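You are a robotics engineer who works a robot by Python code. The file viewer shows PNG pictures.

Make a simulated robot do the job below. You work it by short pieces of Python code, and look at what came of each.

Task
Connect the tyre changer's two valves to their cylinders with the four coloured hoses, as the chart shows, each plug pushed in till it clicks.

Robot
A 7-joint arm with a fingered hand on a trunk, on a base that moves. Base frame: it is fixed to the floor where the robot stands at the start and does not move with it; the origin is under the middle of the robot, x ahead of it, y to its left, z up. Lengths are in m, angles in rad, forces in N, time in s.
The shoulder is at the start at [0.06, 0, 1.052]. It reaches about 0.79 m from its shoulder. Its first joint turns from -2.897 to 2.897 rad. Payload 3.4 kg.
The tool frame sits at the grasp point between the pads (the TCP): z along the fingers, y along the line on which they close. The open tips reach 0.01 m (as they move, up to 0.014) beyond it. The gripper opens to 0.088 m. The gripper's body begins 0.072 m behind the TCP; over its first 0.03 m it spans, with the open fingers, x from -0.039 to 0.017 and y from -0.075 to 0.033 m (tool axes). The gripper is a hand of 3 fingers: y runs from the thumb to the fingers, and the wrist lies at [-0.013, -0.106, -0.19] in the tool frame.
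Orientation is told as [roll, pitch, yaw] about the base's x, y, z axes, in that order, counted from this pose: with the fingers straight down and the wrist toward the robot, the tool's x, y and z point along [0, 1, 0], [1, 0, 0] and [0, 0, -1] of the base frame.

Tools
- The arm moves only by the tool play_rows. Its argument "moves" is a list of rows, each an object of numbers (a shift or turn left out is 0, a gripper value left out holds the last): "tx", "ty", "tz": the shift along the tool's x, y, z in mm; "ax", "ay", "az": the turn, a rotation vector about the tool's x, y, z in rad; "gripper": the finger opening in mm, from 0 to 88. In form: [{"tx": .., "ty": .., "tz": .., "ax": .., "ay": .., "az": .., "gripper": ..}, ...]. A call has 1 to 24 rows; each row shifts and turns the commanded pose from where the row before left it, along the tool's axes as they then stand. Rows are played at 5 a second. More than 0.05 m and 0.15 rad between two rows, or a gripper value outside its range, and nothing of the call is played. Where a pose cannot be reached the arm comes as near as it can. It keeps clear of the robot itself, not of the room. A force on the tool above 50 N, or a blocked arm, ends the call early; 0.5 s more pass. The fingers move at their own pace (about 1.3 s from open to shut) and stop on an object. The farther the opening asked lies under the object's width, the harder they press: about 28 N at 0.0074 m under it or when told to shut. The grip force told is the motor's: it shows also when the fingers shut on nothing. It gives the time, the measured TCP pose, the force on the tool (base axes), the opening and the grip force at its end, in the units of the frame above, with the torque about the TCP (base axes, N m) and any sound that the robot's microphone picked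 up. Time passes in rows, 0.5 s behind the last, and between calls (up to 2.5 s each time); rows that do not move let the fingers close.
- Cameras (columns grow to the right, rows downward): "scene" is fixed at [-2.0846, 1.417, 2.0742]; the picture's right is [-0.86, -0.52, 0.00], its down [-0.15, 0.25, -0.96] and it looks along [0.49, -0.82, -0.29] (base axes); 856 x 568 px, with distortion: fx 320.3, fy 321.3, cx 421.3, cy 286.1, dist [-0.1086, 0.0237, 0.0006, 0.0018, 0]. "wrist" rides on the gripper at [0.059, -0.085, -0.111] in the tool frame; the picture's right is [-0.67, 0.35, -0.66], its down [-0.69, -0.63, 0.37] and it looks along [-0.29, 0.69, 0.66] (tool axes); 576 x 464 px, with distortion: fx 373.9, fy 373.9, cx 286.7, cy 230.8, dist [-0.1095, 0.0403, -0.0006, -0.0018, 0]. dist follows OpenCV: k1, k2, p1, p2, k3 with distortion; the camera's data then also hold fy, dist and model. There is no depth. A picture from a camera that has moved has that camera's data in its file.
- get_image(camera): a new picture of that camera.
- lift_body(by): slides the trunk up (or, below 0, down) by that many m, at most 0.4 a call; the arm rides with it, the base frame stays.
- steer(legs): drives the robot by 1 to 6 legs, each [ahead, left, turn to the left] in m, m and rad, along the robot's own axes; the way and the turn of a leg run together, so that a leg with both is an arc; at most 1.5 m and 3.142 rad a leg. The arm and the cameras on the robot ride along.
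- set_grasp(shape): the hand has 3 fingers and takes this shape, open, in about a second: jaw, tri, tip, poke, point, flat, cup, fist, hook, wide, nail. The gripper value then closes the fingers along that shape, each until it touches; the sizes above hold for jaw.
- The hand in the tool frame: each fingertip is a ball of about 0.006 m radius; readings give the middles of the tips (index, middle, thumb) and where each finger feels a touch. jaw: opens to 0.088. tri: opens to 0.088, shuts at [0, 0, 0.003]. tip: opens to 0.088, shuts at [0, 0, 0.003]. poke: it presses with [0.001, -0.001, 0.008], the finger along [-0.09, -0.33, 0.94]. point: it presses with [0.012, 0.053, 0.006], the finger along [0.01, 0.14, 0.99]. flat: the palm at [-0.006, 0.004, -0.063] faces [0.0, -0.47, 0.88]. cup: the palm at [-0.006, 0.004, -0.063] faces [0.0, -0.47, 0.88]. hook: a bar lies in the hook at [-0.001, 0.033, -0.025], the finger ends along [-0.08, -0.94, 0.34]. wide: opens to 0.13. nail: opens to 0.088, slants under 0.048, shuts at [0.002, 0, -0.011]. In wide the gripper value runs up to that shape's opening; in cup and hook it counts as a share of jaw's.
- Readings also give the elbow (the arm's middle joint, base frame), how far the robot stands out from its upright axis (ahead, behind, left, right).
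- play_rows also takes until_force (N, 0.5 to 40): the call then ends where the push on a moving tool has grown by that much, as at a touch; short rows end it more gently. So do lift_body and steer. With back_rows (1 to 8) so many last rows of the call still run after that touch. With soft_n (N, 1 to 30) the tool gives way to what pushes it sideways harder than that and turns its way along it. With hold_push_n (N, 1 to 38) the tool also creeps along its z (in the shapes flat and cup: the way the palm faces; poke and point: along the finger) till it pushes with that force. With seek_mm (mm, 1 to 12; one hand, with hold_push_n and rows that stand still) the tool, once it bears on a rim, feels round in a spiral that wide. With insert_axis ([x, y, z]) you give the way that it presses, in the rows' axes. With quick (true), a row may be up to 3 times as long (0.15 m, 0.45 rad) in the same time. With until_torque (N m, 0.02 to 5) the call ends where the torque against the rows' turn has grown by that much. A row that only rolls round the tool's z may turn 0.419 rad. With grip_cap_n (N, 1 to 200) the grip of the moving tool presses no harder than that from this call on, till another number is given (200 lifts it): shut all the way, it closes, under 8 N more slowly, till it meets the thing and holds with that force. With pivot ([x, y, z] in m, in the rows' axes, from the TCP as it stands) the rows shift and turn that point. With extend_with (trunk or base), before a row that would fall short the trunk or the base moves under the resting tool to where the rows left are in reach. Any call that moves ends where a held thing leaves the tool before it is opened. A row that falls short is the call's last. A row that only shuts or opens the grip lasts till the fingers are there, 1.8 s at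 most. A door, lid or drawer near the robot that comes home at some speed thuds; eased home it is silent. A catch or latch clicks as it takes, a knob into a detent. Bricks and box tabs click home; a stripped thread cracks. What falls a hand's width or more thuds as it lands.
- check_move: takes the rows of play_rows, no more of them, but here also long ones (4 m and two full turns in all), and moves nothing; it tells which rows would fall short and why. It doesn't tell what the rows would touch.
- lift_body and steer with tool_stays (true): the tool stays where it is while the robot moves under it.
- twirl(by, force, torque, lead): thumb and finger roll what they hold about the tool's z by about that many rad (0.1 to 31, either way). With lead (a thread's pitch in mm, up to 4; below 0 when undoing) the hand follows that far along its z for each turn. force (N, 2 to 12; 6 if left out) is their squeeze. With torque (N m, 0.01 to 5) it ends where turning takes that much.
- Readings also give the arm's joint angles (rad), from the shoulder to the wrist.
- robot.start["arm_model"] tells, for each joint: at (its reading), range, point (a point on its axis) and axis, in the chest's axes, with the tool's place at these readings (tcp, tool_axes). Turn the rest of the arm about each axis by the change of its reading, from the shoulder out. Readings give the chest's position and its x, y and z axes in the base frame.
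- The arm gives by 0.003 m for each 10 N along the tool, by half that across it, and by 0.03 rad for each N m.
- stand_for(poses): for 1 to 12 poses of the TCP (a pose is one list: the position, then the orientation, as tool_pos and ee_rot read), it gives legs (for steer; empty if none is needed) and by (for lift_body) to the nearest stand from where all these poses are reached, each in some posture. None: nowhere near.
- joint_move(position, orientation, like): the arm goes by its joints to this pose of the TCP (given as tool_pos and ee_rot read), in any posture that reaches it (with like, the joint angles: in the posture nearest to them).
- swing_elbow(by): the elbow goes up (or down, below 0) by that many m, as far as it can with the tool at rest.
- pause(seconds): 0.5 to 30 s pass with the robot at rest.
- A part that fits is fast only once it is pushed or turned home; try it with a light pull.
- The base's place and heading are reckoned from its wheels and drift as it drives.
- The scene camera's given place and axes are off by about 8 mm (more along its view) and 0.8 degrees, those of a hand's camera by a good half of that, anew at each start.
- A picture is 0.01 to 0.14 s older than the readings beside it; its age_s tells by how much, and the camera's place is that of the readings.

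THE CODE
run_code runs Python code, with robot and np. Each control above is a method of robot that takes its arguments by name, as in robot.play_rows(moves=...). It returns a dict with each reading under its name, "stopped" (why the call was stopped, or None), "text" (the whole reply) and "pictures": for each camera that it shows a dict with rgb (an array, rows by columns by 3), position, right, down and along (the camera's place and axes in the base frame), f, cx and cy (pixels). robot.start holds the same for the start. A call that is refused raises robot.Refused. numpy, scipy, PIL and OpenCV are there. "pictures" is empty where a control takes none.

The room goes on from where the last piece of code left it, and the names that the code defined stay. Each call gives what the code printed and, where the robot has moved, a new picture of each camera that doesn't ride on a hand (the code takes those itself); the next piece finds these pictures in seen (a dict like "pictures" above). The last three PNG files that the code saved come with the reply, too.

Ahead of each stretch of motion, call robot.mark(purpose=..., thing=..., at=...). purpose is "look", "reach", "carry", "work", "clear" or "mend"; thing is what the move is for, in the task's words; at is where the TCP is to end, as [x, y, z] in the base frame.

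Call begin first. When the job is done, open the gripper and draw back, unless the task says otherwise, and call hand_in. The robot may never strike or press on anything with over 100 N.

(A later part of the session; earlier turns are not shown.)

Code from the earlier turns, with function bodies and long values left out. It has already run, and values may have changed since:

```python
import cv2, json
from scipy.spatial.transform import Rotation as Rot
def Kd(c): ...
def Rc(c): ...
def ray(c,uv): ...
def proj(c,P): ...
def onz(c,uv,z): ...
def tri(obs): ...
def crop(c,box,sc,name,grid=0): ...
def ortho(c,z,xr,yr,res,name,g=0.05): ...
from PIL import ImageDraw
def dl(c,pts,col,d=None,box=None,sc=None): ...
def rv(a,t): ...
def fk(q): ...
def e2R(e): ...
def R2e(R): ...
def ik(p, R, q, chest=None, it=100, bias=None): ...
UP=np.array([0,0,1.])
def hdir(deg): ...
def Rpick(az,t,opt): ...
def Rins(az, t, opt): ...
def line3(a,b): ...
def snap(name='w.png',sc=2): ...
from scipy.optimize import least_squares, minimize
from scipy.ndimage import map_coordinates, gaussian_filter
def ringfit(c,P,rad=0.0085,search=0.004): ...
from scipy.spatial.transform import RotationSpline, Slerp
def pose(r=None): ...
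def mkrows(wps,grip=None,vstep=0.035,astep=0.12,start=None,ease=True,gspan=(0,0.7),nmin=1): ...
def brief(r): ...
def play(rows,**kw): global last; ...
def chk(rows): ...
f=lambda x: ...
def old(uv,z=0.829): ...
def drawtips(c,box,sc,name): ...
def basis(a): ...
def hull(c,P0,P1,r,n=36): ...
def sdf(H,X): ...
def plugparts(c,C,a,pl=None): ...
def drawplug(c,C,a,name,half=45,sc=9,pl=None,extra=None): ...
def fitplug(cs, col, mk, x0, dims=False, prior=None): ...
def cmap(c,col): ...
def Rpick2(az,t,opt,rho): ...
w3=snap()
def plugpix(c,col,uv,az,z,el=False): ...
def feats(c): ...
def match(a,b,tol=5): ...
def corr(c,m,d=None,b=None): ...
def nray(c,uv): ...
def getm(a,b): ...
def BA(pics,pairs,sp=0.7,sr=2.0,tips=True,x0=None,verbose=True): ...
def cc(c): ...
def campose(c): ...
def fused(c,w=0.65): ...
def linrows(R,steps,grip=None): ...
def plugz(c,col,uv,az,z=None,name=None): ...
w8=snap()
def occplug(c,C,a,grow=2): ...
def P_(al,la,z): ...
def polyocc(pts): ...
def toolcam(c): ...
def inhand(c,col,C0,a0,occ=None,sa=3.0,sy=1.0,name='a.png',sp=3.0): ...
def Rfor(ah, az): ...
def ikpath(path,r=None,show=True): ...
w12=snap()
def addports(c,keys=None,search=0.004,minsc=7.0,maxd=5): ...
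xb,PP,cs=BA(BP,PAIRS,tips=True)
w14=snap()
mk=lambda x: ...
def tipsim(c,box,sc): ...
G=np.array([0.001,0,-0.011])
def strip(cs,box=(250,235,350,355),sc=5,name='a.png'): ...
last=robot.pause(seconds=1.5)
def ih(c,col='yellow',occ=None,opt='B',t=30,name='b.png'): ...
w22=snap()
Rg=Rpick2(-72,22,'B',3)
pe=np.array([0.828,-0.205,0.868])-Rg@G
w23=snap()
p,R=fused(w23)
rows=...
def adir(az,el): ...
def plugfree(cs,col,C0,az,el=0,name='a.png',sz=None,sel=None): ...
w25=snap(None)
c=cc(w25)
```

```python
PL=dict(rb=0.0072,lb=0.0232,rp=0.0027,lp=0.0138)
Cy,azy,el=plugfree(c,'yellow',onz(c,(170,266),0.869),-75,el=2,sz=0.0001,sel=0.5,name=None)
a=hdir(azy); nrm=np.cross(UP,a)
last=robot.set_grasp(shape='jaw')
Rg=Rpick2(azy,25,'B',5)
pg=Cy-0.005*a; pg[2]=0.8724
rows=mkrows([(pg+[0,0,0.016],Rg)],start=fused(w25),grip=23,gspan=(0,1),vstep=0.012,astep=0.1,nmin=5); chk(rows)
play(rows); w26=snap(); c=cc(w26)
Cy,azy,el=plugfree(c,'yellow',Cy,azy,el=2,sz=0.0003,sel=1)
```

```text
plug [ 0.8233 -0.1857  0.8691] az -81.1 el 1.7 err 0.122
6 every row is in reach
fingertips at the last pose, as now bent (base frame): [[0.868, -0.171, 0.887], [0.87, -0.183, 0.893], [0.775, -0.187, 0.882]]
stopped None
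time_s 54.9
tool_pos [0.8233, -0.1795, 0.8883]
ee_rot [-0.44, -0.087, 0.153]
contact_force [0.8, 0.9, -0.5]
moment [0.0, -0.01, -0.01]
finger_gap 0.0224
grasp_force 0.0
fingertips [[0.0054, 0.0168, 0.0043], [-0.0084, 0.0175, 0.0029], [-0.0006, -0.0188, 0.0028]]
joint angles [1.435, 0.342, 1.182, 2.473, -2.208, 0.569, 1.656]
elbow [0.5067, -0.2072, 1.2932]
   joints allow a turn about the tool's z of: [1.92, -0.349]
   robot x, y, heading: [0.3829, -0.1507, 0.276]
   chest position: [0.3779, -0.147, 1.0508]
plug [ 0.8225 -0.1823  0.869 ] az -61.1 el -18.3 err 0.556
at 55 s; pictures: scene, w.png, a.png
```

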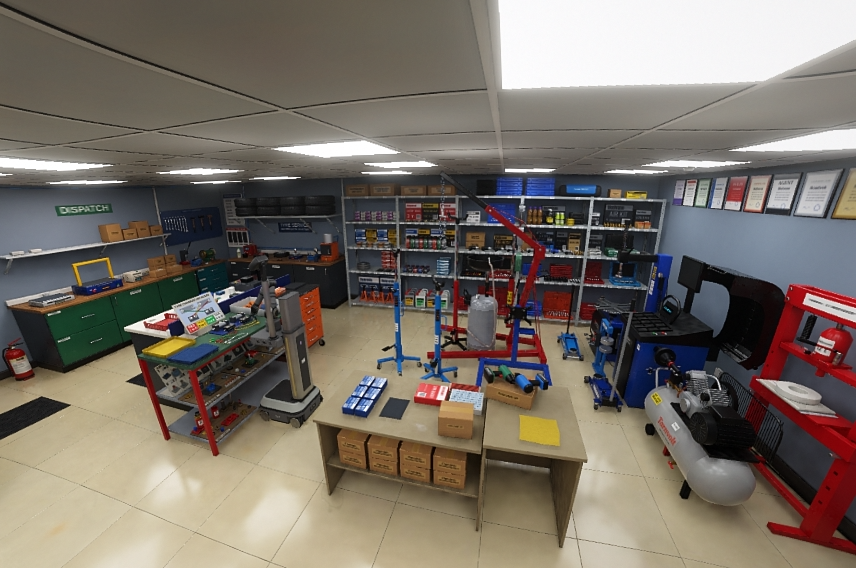

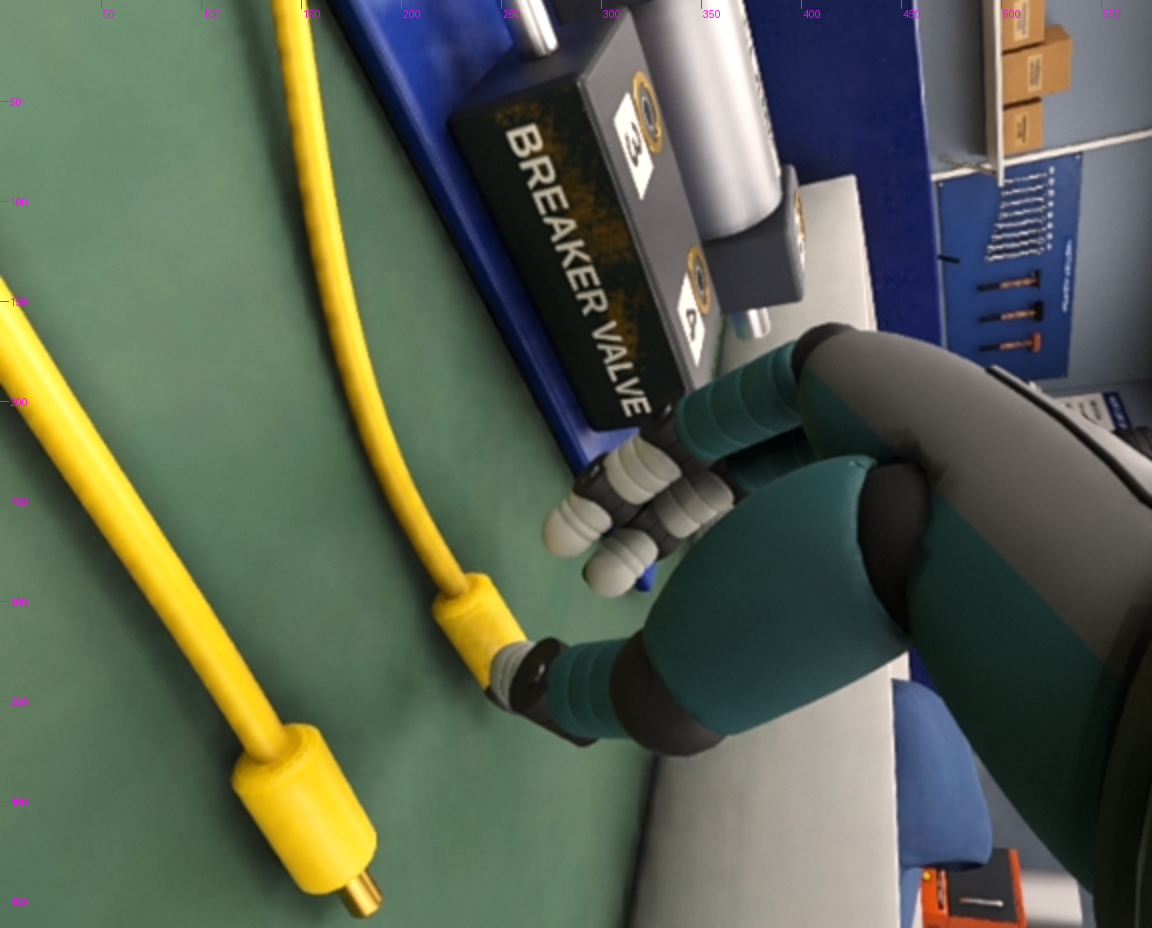

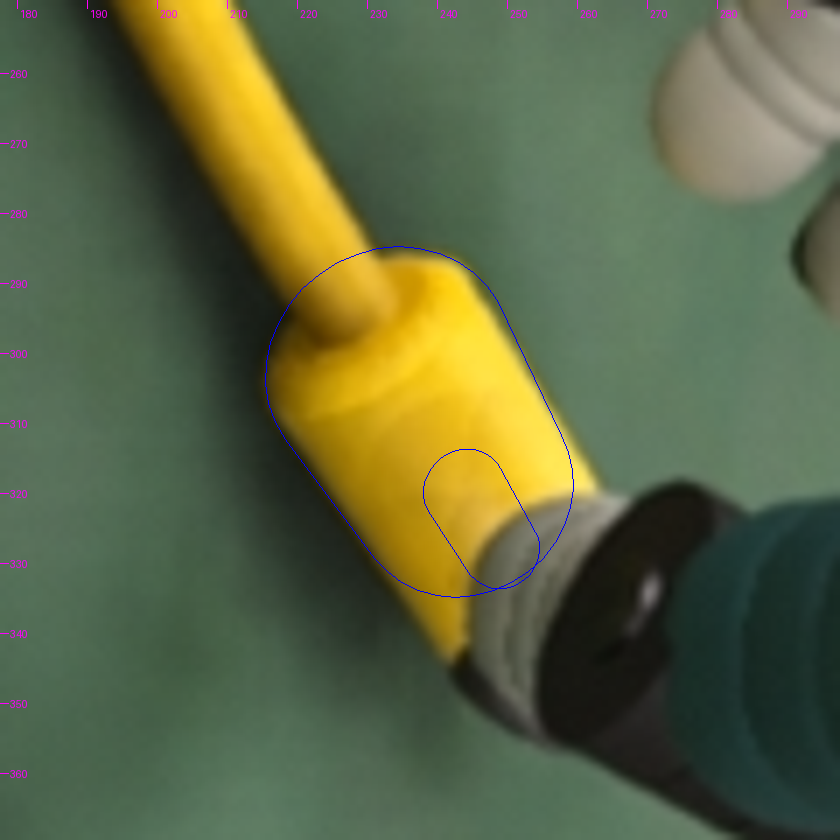

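```python
PD=dict(R=7.1,L=23.5,ch=2.0,rc=5.6,rp=2.5,lp=13.8)
def hullN(c,C,a,rings,n=48):
    a,e1,e2=basis(a); an=np.linspace(0,2*np.pi,n,endpoint=False); ci=np.outer(np.cos(an),e1)+np.outer(np.sin(an),e2)
    uv=proj(c,np.concatenate([C+a*s*1e-3+ci*r*1e-3 for s,r in rings]))
    return uv[cv2.convexHull(uv.astype(np.float32),returnPoints=False).ravel()]
def parts(c,C,a,D=None):
    D=D or PD; L=D['L']/2
    return hullN(c,C,a,[(-L,D['rc']),(-L+D['ch'],D['R']),(L,D['R'])]),hullN(c,C,a,[(L,D['rp']),(L+D['lp'],D['rp'])])
def chan(c,col):
    f=c['rgb'].astype(float);R,G,B=f[...,0],f[...,1],f[...,2]
    return {'yellow':R-B,'red':R-G,'green':G-R,'white':np.minimum(R,B),'brass':R-B+0.5*(R-G)}[col]
def resample(H,step=1.5):
    Hc=np.r_[H,H[:1]]; s=np.r_[0,np.cumsum(np.linalg.norm(np.diff(Hc,axis=0),axis=1))]; t=np.arange(0,s[-1],step)
    f=lambda t:np.c_[np.interp(t%s[-1],s,Hc[:,0]),np.interp(t%s[-1],s,Hc[:,1])]
    X=f(t); T=f(t+1)-f(t-1); N=np.c_[T[:,1],-T[:,0]]; N/=np.linalg.norm(N,axis=1)[:,None]
    if ((X-H.mean(0))*N).sum()<0:N=-N
    return X,N
def edges(c,col,C,a,rng,D=None):
    hb,hp=parts(c,C,a,D); hh=hull(c,C-a*0.010,C-a*0.035,0.004); out=[]
    front=(c['position']-C)@a>0.012
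    for k,(H,ch) in enumerate(((hb,chan(c,col)),(hp,chan(c,'brass')))):
        X,N=resample(H); ok=(sdf(hh,X)>1.0) if k==0 else np.ones(len(X),bool)
        ok&=sdf(hp if k==0 else hb,X)>1.5
        ok&=(X[:,0]>rng+1)&(X[:,0]<574-rng)&(X[:,1]>rng+1)&(X[:,1]<462-rng)
        X,N=X[ok],N[ok]
        if len(X)==0: out.append(np.zeros((0,2))); continue
        ts=np.arange(-rng-1,rng+1.01,0.25); S=X[:,None]+ts[None,:,None]*N[:,None]
        v=map_coordinates(ch,[S[...,1],S[...,0]],order=3,mode='nearest'); g=v[:,:-8]-v[:,8:]; i=g.argmax(1); gm=g.max(1)
        E=X+ts[4:-4][i][:,None]*N; ok=(gm>(14 if col!='green' else 8))&(i>0)&(i<g.shape[1]-1)
        if 'occ' in c: ok&=~c['occ'][np.clip(E[:,1].round().astype(int),0,463),np.clip(E[:,0].round().astype(int),0,575)]
        out.append(E[ok])
    return out
def efit(cs,col,mk,x0,prior=None,dims=None,rngs=(7,5,3,2.5,2)):
    n=len(x0); dims=dims or []; x=np.r_[x0,[PD[k] for k in dims]].astype(float)
    def DD(x): D=dict(PD); D.update(zip(dims,x[n:])); return D
    for rng in rngs:
        E=[edges(c,col,C,a,rng,DD(x)) for c,(C,a) in zip(cs,mk(x[:n]))]
        def res(x):
            o=[]
            for c,(C,a),e in zip(cs,mk(x[:n]),E):
                for H,e_ in zip(parts(c,C,a,DD(x)),e):
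                    if len(e_): o.append(sdf(H,e_))
            o=np.concatenate(o); s=max(0.6,rng/4); o=np.sign(o)*np.sqrt(s*s*np.log1p(o*o/s/s))/1.2
            return np.r_[o,prior(x[:n])] if prior else o
        o=least_squares(res,x,jac=lambda x:np.array([(res(x+0.03*e)-res(x-0.03*e))/0.06 for e in np.eye(len(x))]).T,max_nfev=12); x=o.x
    efit.E=E; efit.D=DD(x)
    return x,np.sqrt(np.mean(o.fun**2))
def drawplug(c,C,a,name,half=60,sc=7,E=None,D=None,extra=None):
    u=proj(c,C); box=(int(u[0]-half),int(u[1]-half),int(u[0]+half),int(u[1]+half)); im=crop(c,box,sc,None,10); d=ImageDraw.Draw(im)
    for H in parts(c,C,a,D):
        H=(np.r_[H,H[:1]]-box[:2]+.5)*sc; d.line([tuple(p) for p in H],fill='blue')
    for e in (E or []):
        for p in (e-box[:2]+.5)*sc: d.ellipse([p[0]-1.5,p[1]-1.5,p[0]+1.5,p[1]+1.5],fill='magenta')
    for pts in (extra or []): dl(c,pts,'cyan',d,box,sc)
    if name: im.save(name)
    return im
def plugfree(cs,col,C0,az,el=0,name='a.png',sz=None,sel=None,z0=0.8685,dims=None,rngs=(7,5,3,2.5,2)):
    cs=cs if isinstance(cs,list) else [cs]
    v,e1,e2=basis(C0-cs[-1]['position'])
    mk=lambda x:[(C0+(x[0]*e1+x[1]*e2+2*x[2]*v)*1e-3,adir(x[3],x[4]))]*len(cs)
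    def pr(x):
        o=[0.0]
        if sz: o.append((mk(x)[0][0][2]-z0)/sz)
        if sel: o.append((x[4]-el)/sel)
        return np.array(o)
    x,e=efit(cs,col,mk,[0,0,0,az,el],prior=pr,dims=dims,rngs=rngs); C,a=mk(x)[0]
    if name: drawplug(cs[-1],C,a,name,E=efit.E[-1],D=efit.D)
    print('plug',C.round(4),'az',x[3].round(1),'el',x[4].round(1),'err',round(e,3),x[5:].round(2)); return C,x[3],x[4]
dm=['R','L','ch','rp','lp']
for c_,uv,az in ((w25,(170,266),-80),(w25,(38,304),-88),(w12,(245,396),-66),(w14,(206,294),-65),(w14,(98,370),-79),(w8,(177,289),-73),(w3,(162,285),-72),(w3,(97,355),-80),(w26,(152,404),-88)):
    t=cc(c_); plugfree(t,'yellow',onz(t,uv,0.8685),az,sz=1e-4,sel=5,dims=dm,name='a.png' if c_ is w12 else 'b.png')
```

```text
plug [ 0.8238 -0.1854  0.8685] az -79.8 el 1.2 err 0.246 [ 6.97 23.59  1.43  2.12 14.47]
plug [ 0.7676 -0.1725  0.8685] az -90.1 el -2.5 err 0.313 [ 6.97 23.44  1.2   2.09 13.29]
plug [ 0.8311 -0.2049  0.8685] az -66.3 el -0.3 err 0.108 [ 7.04 24.09  1.72  2.6  14.05]
plug [ 0.8329 -0.2031  0.8685] az -64.3 el 0.7 err 0.155 [ 7.02 24.58  1.71  2.29 14.9 ]
plug [ 0.7735 -0.2056  0.8685] az -79.1 el -0.5 err 0.252 [ 6.94 23.63  1.57  2.15 13.43]
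plug [ 0.8065 -0.223   0.8685] az -74.4 el 1.1 err 0.194 [ 7.04 24.14  1.69  2.31 14.6 ]
plug [ 0.8371 -0.2141  0.8685] az -70.4 el 1.4 err 0.242 [ 7.04 25.34  2.16  2.15 15.78]
plug [ 0.7937 -0.2185  0.8685] az -80.4 el -0.4 err 0.099 [ 6.96 24.19  1.97  2.58 13.26]
plug [ 0.7675 -0.1719  0.8685] az -92.1 el -0.7 err 0.114 [ 6.9  23.37  1.57  2.68 12.75]
at 55 s; pictures: a.png, b.png
```

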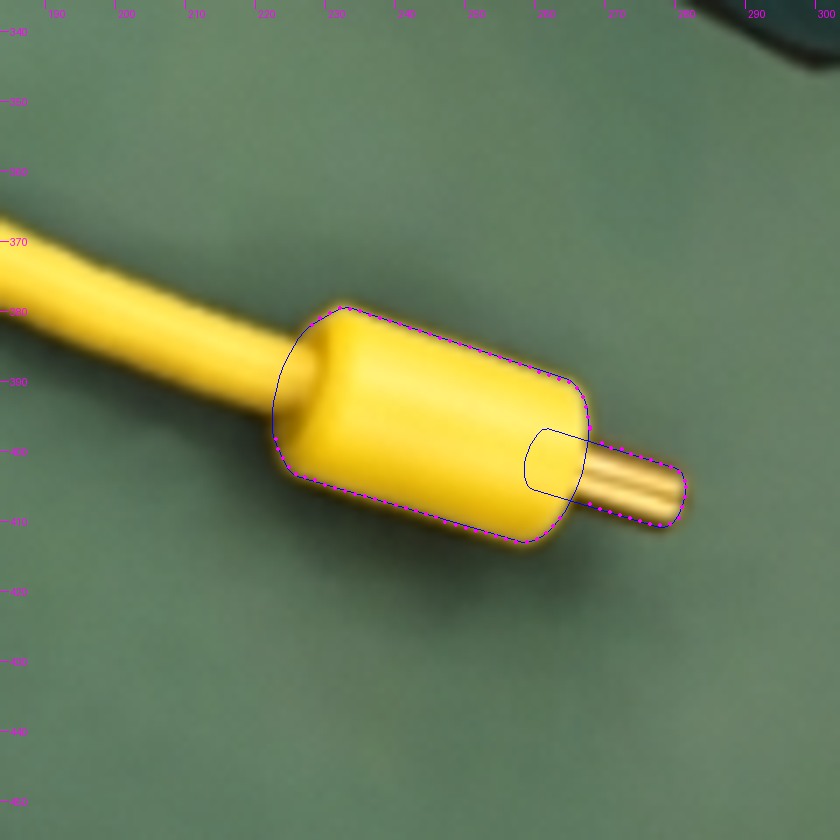

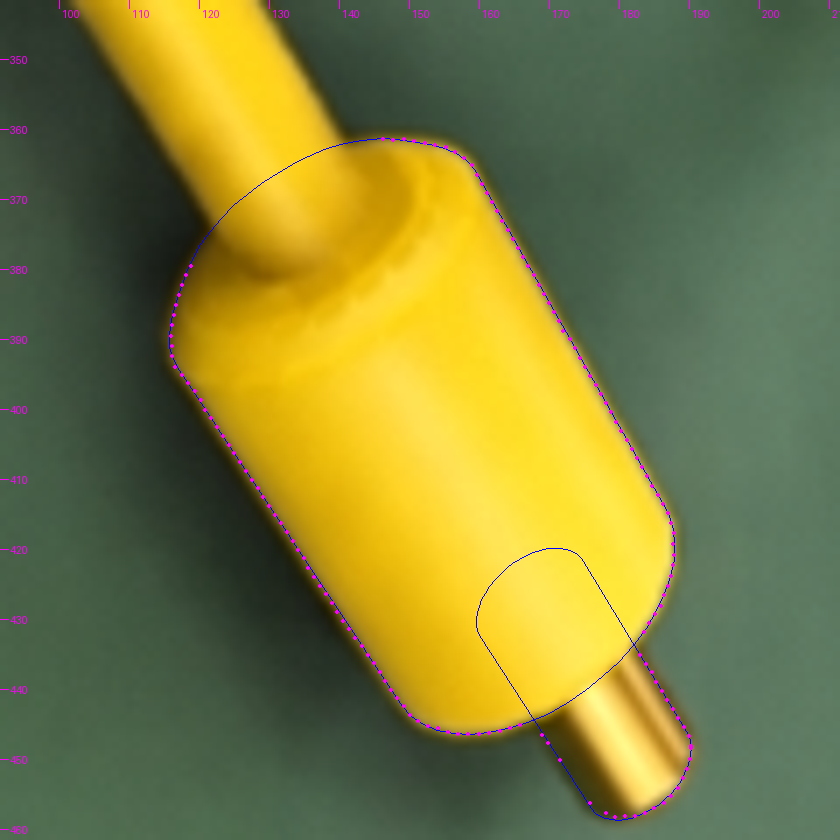

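```python
PD.update(R=7.0,L=24.0,ch=1.7,rp=2.55,lp=14.0); ZT=0.8615
c=cc(w26); c['occ']=polyocc([(238,345),(243,322),(256,317),(300,314),(330,400),(238,400)])
Cy,azy,el=plugfree(c,'yellow',np.array([0.8238,-0.1854,0.8685]),-80,sz=3e-4,sel=1)
a=hdir(azy); nrm=np.cross(UP,a)
p,R=fused(w26,0.8); print(p)
```

```text
plug [ 0.8238 -0.1852  0.8685] az -79.1 el 0.1 err 0.111 []
[ 0.82481389 -0.18007531  0.88854546]
at 55 s; pictures: a.png
```

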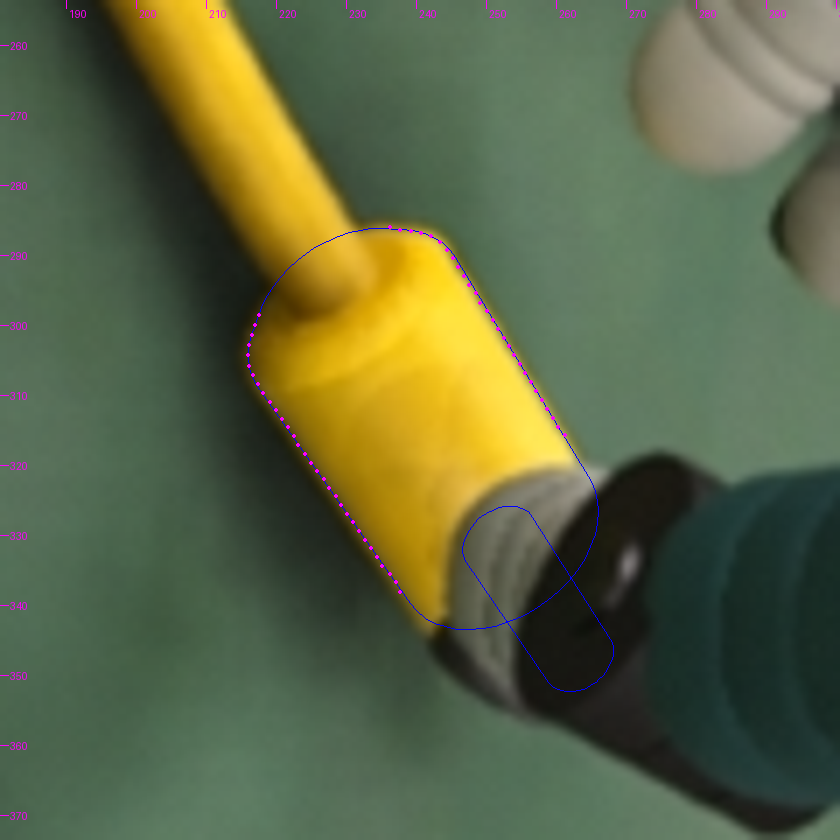

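```python
Rg=Rpick2(azy,25,'B',5)
pg=Cy-0.005*a+0.0003*nrm; pg[2]=0.8724
rows=mkrows([(pg+[0,0,0.003],Rg)],start=(p,R),vstep=0.005)+linrows(Rg,[[0,0,-0.001]]*7)
play(rows,until_force=3.5); w27=snap(None); print(fused(w27)[0],pg)
dn=(Rg.T@-UP).tolist()
play([dict(gripper=0.0)]*3,grip_cap_n=14,hold_push_n=4,insert_axis=dn); w28=snap(None); print(fused(w28)[0])
strip([w27,w28],box=(235,250,335,360),sc=7)
```

```text
stopped stopped in row 11: the force on the tool changed by as much as was asked; the commanded pose now lies on the row's line, as far along as the tool got
time_s 57.6
tool_pos [0.8213, -0.1801, 0.8724]
ee_rot [-0.431, -0.086, 0.184]
contact_force [-0.6, -0.1, 1.0]
moment [0.01, 0.02, -0.04]
finger_gap 0.0227
grasp_force 0.1
fingertips [[0.0054, 0.0168, 0.0043], [-0.0084, 0.0175, 0.0029], [0.0002, -0.0171, 0.0026]]
joint angles [1.422, 0.433, 1.141, 2.482, -2.321, 0.613, 1.676]
elbow [0.5138, -0.2276, 1.2818]
   touch: [-, -, [0.0032, -0.0211, 0.0103]]
   joints allow a turn about the tool's z of: [1.92, -5.934]
   robot x, y, heading: [0.3829, -0.1507, 0.276]
   chest position: [0.3778, -0.147, 1.0508]
   stopped in row 11: the force on the tool changed by as much as was asked; the commanded pose now lies on the row's line, as far along as the tool got
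[ 0.821562   -0.18027106  0.87241552] [ 0.82309811 -0.18024866  0.8724    ]
stopped None
time_s 59.4
tool_pos [0.8222, -0.1792, 0.8731]
ee_rot [-0.431, -0.091, 0.186]
contact_force [1.9, -0.6, 3.9]
moment [0.0, -0.05, -0.01]
finger_gap 0.0057
grasp_force 14.0
fingertips [[0.0059, 0.0087, 0.0044], [-0.009, 0.0087, 0.0034], [-0.0005, -0.0112, 0.0021]]
joint angles [1.422, 0.438, 1.141, 2.482, -2.327, 0.618, 1.681]
elbow [0.5147, -0.2309, 1.2819]
   mean force: [1.11, -0.41, 4.58]
   touch: [[0.0064, 0.0075, 0.0062], [-0.0079, 0.0048, 0.0051], [-0.0003, -0.0077, 0.0029]]
   joints allow a turn about the tool's z of: [1.92, -5.934]
   robot x, y, heading: [0.3829, -0.1507, 0.276]
   chest position: [0.3777, -0.147, 1.0508]
[ 0.8229988  -0.18032752  0.87319374]
at 59 s; pictures: scene, a.png
```

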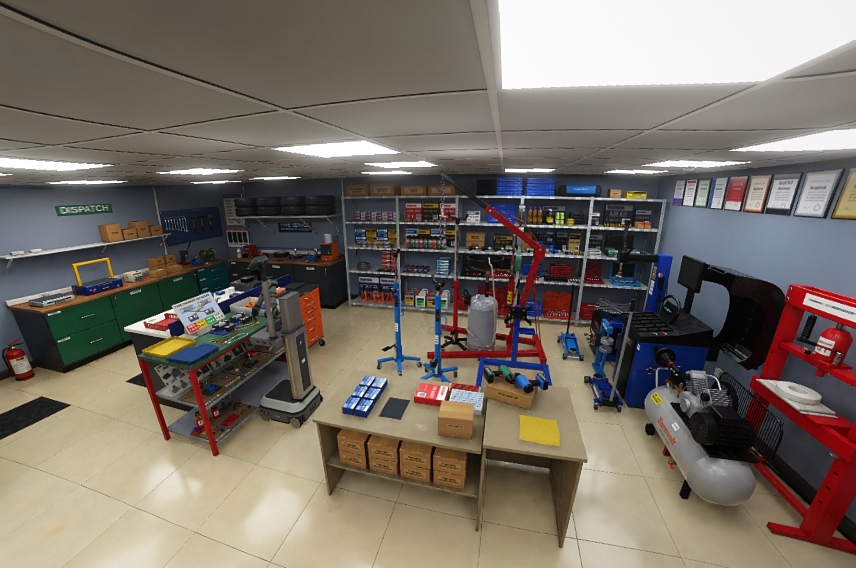

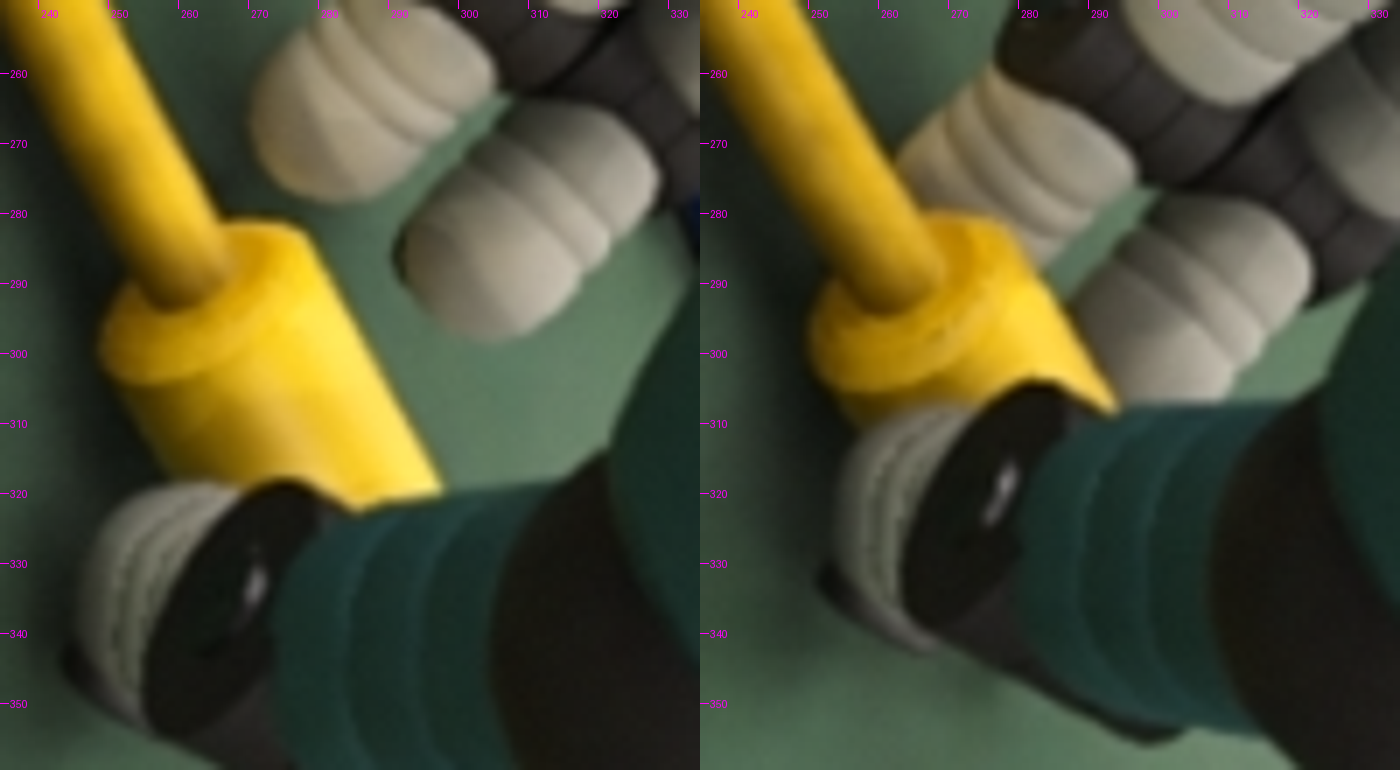

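```python
p,R=fused(w28)
robot.mark(purpose='carry',thing='yellow hose plug to port C',at=(PP['C']+[0,0,0.03]).tolist())
play(linrows(R,[[0,0,0.003],[0,0,0.006],[0,0,0.007],[0,0,0.005]])); w29=snap(None); print(fused(w29)[0])
strip([w28,w29],box=(235,250,335,360),sc=7)
occB=polyocc([(249,330),(254,309),(270,303),(284,301),(294,306),(330,304),(330,380),(246,380)])
def inhand(c,col,C0,a0,occ=None,sa=3.0,sy=1.0,name='b.png',sp=3.0,rngs=(7,5,3,2.5,2)):
    t=toolcam(c)
    if occ is not None: t['occ']=occ
    a0=a0/np.linalg.norm(a0); e2=np.array([0,1.,0]); e2=e2-a0*(e2@a0); e2/=np.linalg.norm(e2); e3=np.cross(a0,e2)
    def mk(x):
        a=a0+np.radians(x[3])*e2+np.radians(x[4])*e3
        return [(C0+(x[0]*a0+x[1]*e2+x[2]*e3)*1e-3,a/np.linalg.norm(a))]
    x,e=efit([t],col,mk,np.zeros(5),prior=lambda x:np.r_[x[0]/sp,x[1]/sy,x[2]/sp,x[3]/sa,x[4]/10],rngs=rngs)
    C,a=mk(x)[0]
    if name: drawplug(t,C,a,name,E=efit.E[0])
    print('inhand',x.round(2),round(e,3),'C',C.round(4),'a',a.round(3),'lean',np.degrees(np.arctan2(a[2],abs(a[0]))).round(1),'tip',(C+a*0.026).round(4))
    return C,a
C0=R.T@(Cy-p); a0=R.T@a; print(C0,a0)
inhand(w27,'yellow',C0,a0,polyocc([(243,340),(248,320),(275,315),(290,319),(330,314),(330,380),(243,380)]))
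inhand(w28,'yellow',C0,a0,occB); Ch,ah=inhand(w29,'yellow',C0,a0,occB)
```

```text
stopped None
time_s 60.8
tool_pos [0.8213, -0.1789, 0.8914]
ee_rot [-0.432, -0.086, 0.187]
contact_force [0.3, 1.0, 0.2]
moment [-0.02, -0.02, 0.0]
finger_gap 0.0061
grasp_force 9.6
fingertips [[0.0052, 0.0095, 0.0046], [-0.0097, 0.0075, 0.0028], [-0.0004, -0.0117, 0.0026]]
joint angles [1.491, 0.307, 1.216, 2.484, -2.244, 0.508, 1.676]
elbow [0.502, -0.2056, 1.2958]
   touch: [[0.0045, 0.0063, 0.0043], [-0.0077, 0.0038, 0.005], [0.0001, -0.0076, 0.0026]]
   joints allow a turn about the tool's z of: [1.92, -5.934]
   robot x, y, heading: [0.3829, -0.1507, 0.276]
   chest position: [0.3779, -0.147, 1.0508]
[ 0.8216327  -0.17870977  0.89106633]
[-0.0025269  -0.00059529  0.00632788] [-0.90809937  0.00490855  0.41872598]
inhand [ 0.08  0.35 -0.09 -0.12  2.17] 0.136 C [-0.0026 -0.0002  0.0064] a [-0.923  0.003  0.384] lean 22.6 tip [-0.0266 -0.0002  0.0164]
inhand [-0.21  0.5   0.8  -0.14  5.15] 0.272 C [-0.0027 -0.0001  0.0055] a [-0.942  0.003  0.336] lean 19.6 tip [-0.0272 -0.      0.0142]
inhand [-0.34  0.64  0.46 -0.22  2.99] 0.287 C [-0.0024  0.      0.0058] a [-0.929  0.001  0.371] lean 21.8 tip [-0.0265  0.0001  0.0154]
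at 61 s; pictures: scene, a.png, b.png
```

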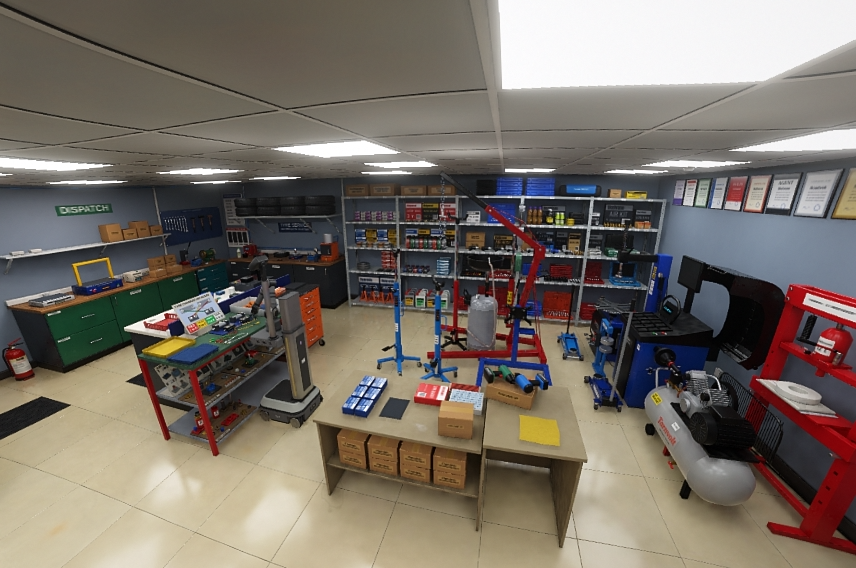

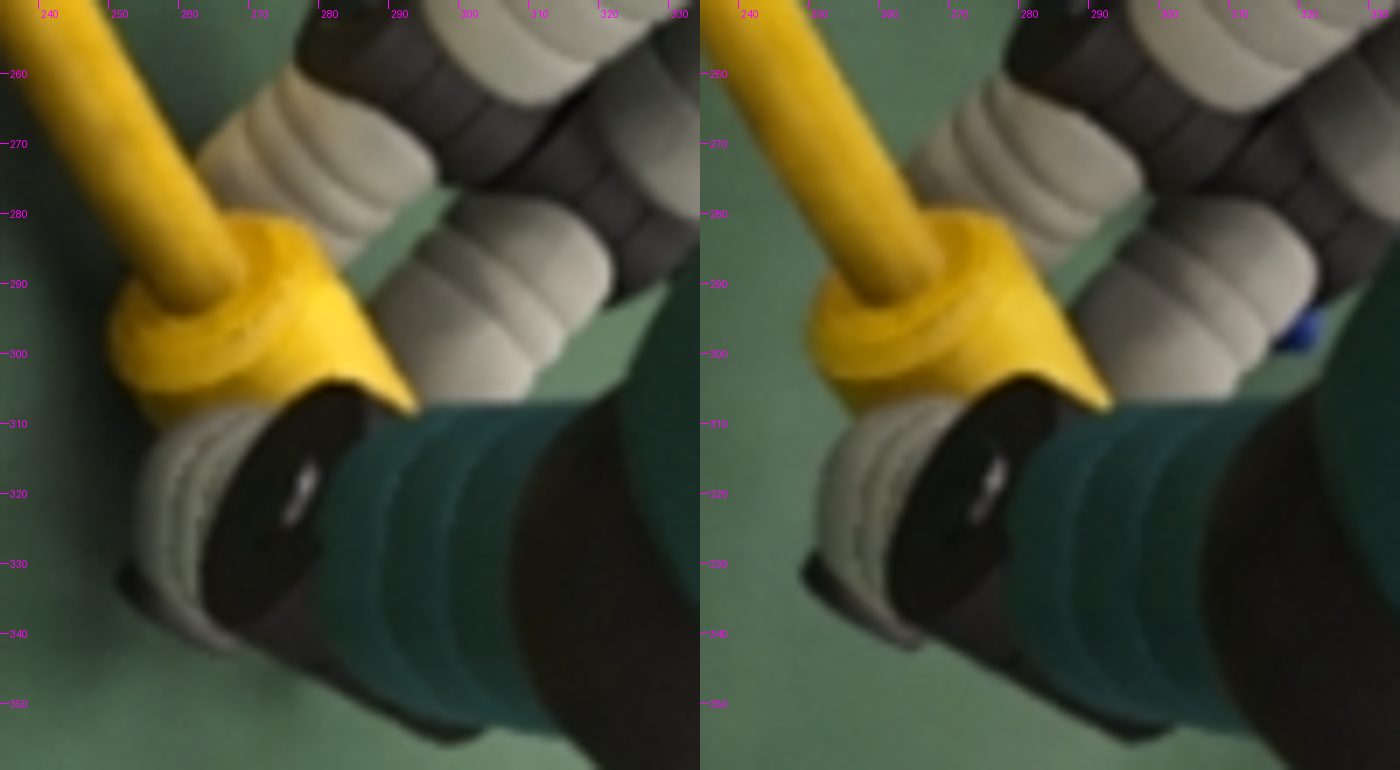

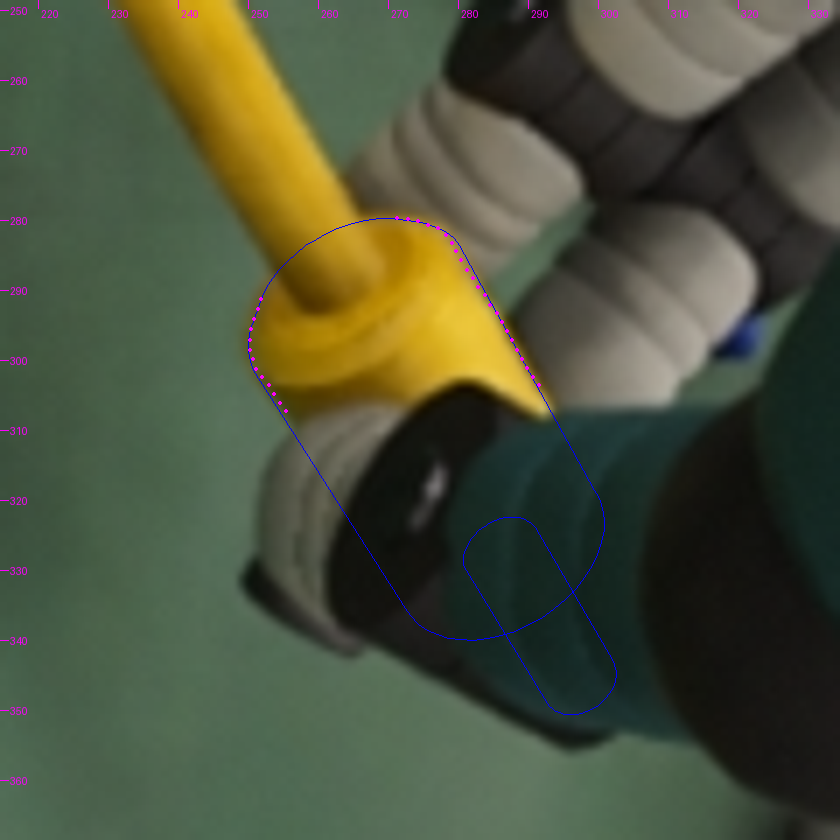

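```python
p,R=fused(w29)
Ch=np.array([-0.0026,-0.0005,0.0058]); ah=np.array([-0.921,0,0.39])
Ri=Rfor(ah,-135+16); tip=Ch+ah*0.026
pe=PP['C']+[0,0,0.02]-Ri@tip
SL=Slerp([0,1],Rot.from_matrix([R,Ri]))
wps=[(np.array([0.845,-0.165,0.955]),SL(0.3).as_matrix()),(np.array([0.92,-0.12,1.0]),SL(0.7).as_matrix()),(pe,Ri)]
chk(mkrows(wps,start=(p,R))); ikpath(mkrows.path[1::2])
rows=mkrows(wps[:1],start=(p,R),vstep=0.012,astep=0.07)
play(rows); w30=snap(); strip([w29,w30],box=(235,250,335,360),sc=7)
```

```text
17 every row is in reach
fingertips at the last pose, as now bent (base frame): [[1.019, -0.046, 0.981], [1.015, -0.051, 0.968], [0.999, -0.039, 0.977]]
[ 1.81  0.37  1.5   2.46 -2.11  0.43  1.57] 0.0 0.0 elbow [ 0.47 -0.23  1.29] wrist [ 0.69 -0.15  1.08]
[ 1.99  0.49  1.67  2.41 -1.85  0.36  1.39] 0.0 0.0 elbow [ 0.45 -0.25  1.28] wrist [ 0.7  -0.17  1.11]
[ 2.03  0.56  1.68  2.35 -1.63  0.28  1.29] 0.0 0.0 elbow [ 0.45 -0.27  1.27] wrist [ 0.71 -0.19  1.12]
[ 1.98  0.57  1.63  2.27 -1.41  0.18  1.23] 0.0 0.0 elbow [ 0.45 -0.27  1.27] wrist [ 0.72 -0.2   1.13]
[ 1.86  0.57  1.51  2.19 -1.25  0.08  1.25] 0.0 0.0 elbow [ 0.47 -0.27  1.27] wrist [ 0.74 -0.21  1.13]
[ 1.62  0.5   1.26  2.12 -1.13 -0.12  1.38] 0.0 0.0 elbow [ 0.5  -0.25  1.27] wrist [ 0.76 -0.2   1.12]
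[ 1.27  0.52  0.94  2.04 -0.86 -0.29  1.34] 0.0 0.0 elbow [ 0.54 -0.24  1.27] wrist [ 0.79 -0.19  1.09]
[ 1.03  0.67  0.8   1.92 -0.61 -0.4   1.25] 0.0 0.0 elbow [ 0.58 -0.24  1.24] wrist [ 0.82 -0.16  1.05]
stopped None
time_s 63.3
tool_pos [0.8448, -0.1677, 0.9555]
ee_rot [0.046, -0.186, -0.02]
contact_force [-0.4, -0.6, -1.1]
moment [-0.04, -0.01, 0.0]
finger_gap 0.0061
grasp_force 10.7
fingertips [[0.0052, 0.0095, 0.0046], [-0.0097, 0.0075, 0.0028], [-0.0004, -0.0117, 0.0026]]
joint angles [2.169, 0.208, 1.74, 2.367, -2.128, 0.01, 1.918]
elbow [0.4534, -0.1873, 1.3097]
   touch: [[0.0052, 0.0064, 0.0041], [-0.0078, 0.0047, 0.0043], [0.0005, -0.0078, 0.0033]]
   joints allow a turn about the tool's z of: [3.665, -5.76]
   robot x, y, heading: [0.3829, -0.1507, 0.276]
   chest position: [0.3778, -0.1471, 1.0508]
at 63 s; pictures: scene, w.png, a.png
```

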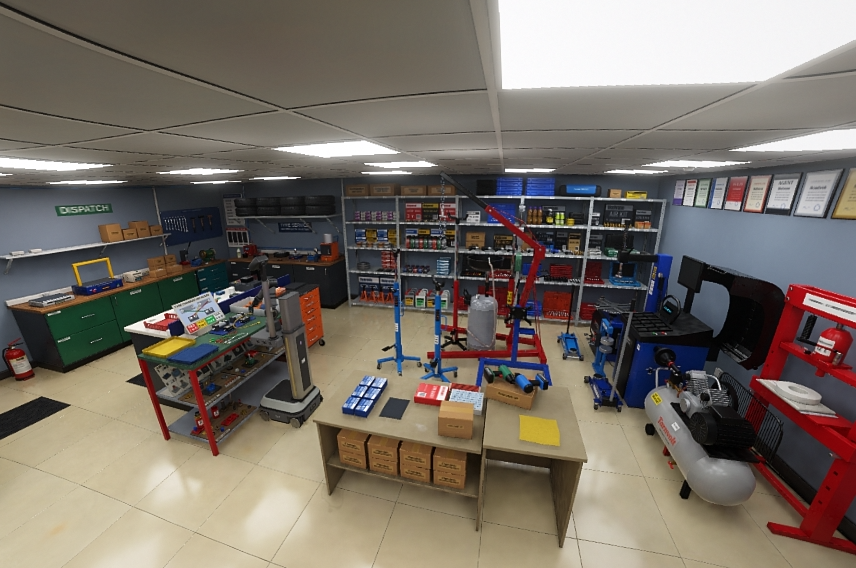

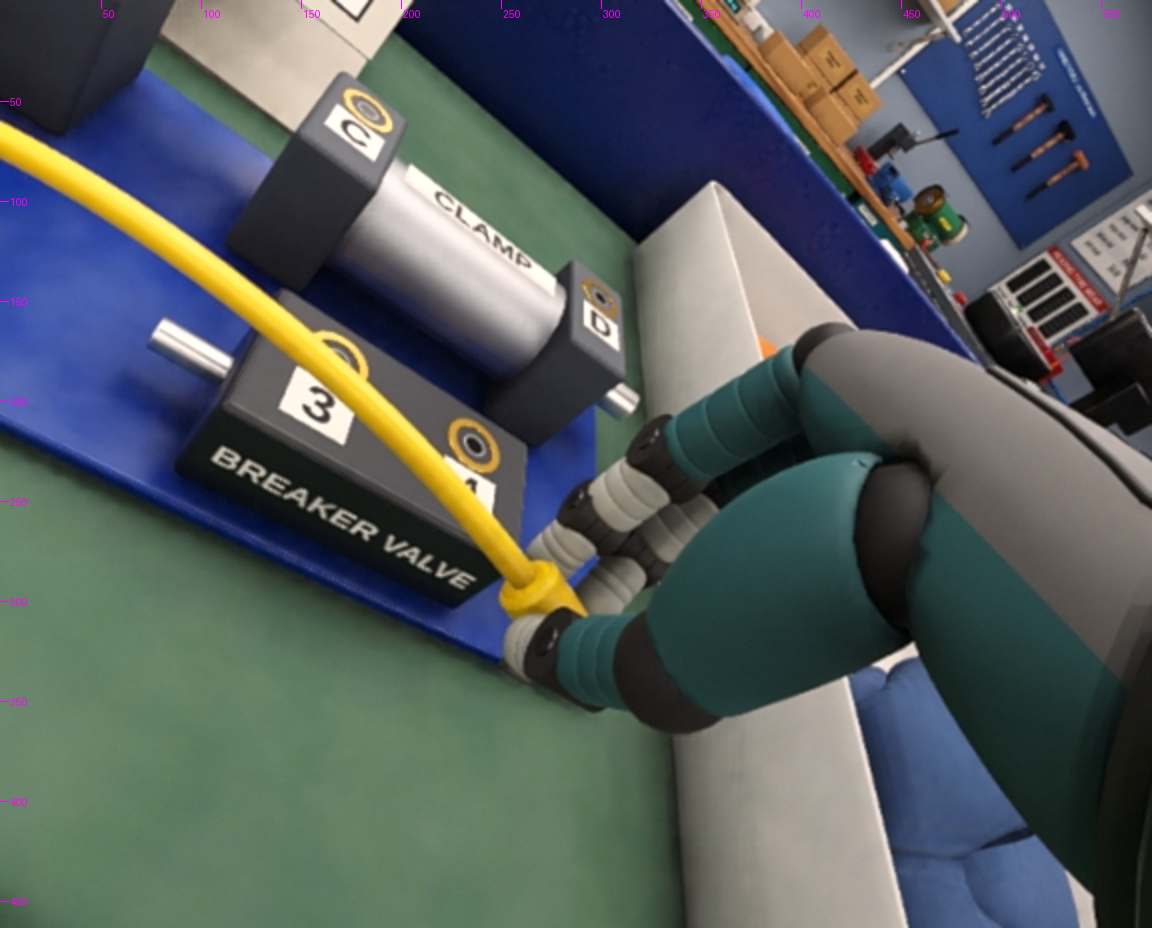

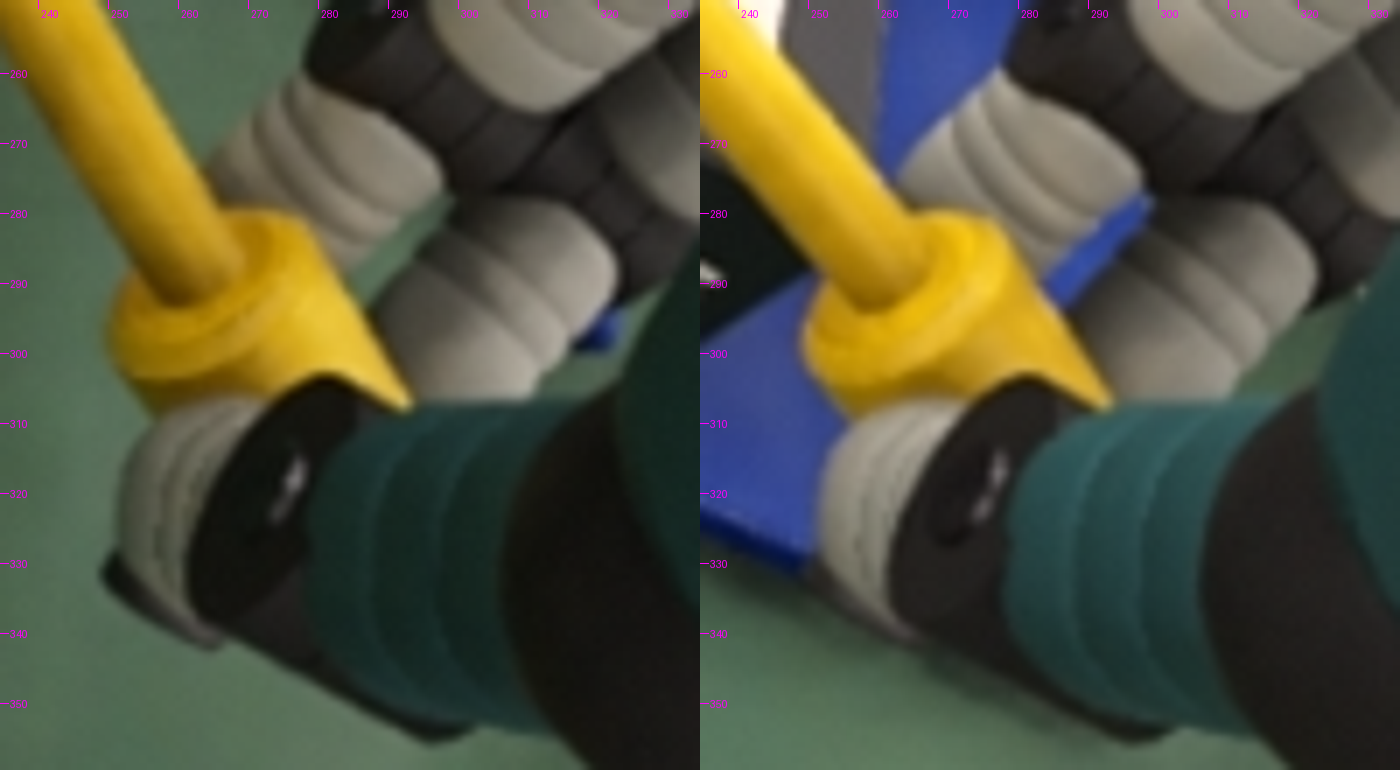

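```python
addports(w30,['p4','C','D'])
p,R=fused(w30)
wps=[(np.array([0.91,-0.125,0.995]),SL(0.65).as_matrix()),(np.array([0.975,-0.085,1.005]),SL(0.92).as_matrix())]
rows=mkrows(wps,start=(p,R),vstep=0.016,astep=0.07); chk(rows)
play(rows); w31=snap(); strip([w30,w31],box=(235,250,335,360),sc=7)
```

```text
p4 [236.7 222.2] [1.6 0.4] 8.88 10.2 True
C [183.7  54.9] [1.6 0.6] 8.79 8.6 True
D [299.7 148.6] [1.  0.5] 8.74 7.2 True
18 every row is in reach
fingertips at the last pose, as now bent (base frame): [[0.985, -0.082, 1.006], [0.981, -0.089, 0.994], [0.965, -0.076, 1.001]]
stopped stopped in row 16: the held thing left the tool; the commanded pose is now the measured one
time_s 66.7
tool_pos [0.9406, -0.104, 0.9985]
ee_rot [0.843, -0.115, -0.386]
contact_force [0.1, 0.4, -0.2]
moment [0.0, -0.02, -0.03]
finger_gap 0.0002
grasp_force 5.8
fingertips [[0.0048, 0.0029, 0.0043], [-0.0088, 0.0027, 0.0035], [0.0, -0.0061, 0.0029]]
joint angles [1.658, 0.935, 1.456, 2.091, -2.129, 0.22, 2.171]
elbow [0.5115, -0.3333, 1.2043]
   joints allow a turn about the tool's z of: [0.175, -5.585]
   robot x, y, heading: [0.3829, -0.1507, 0.276]
   chest position: [0.3776, -0.1471, 1.0511]
   heard: thud
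   stopped in row 16: the held thing left the tool; the commanded pose is now the measured one
at 67 s; pictures: scene, w.png, a.png
```

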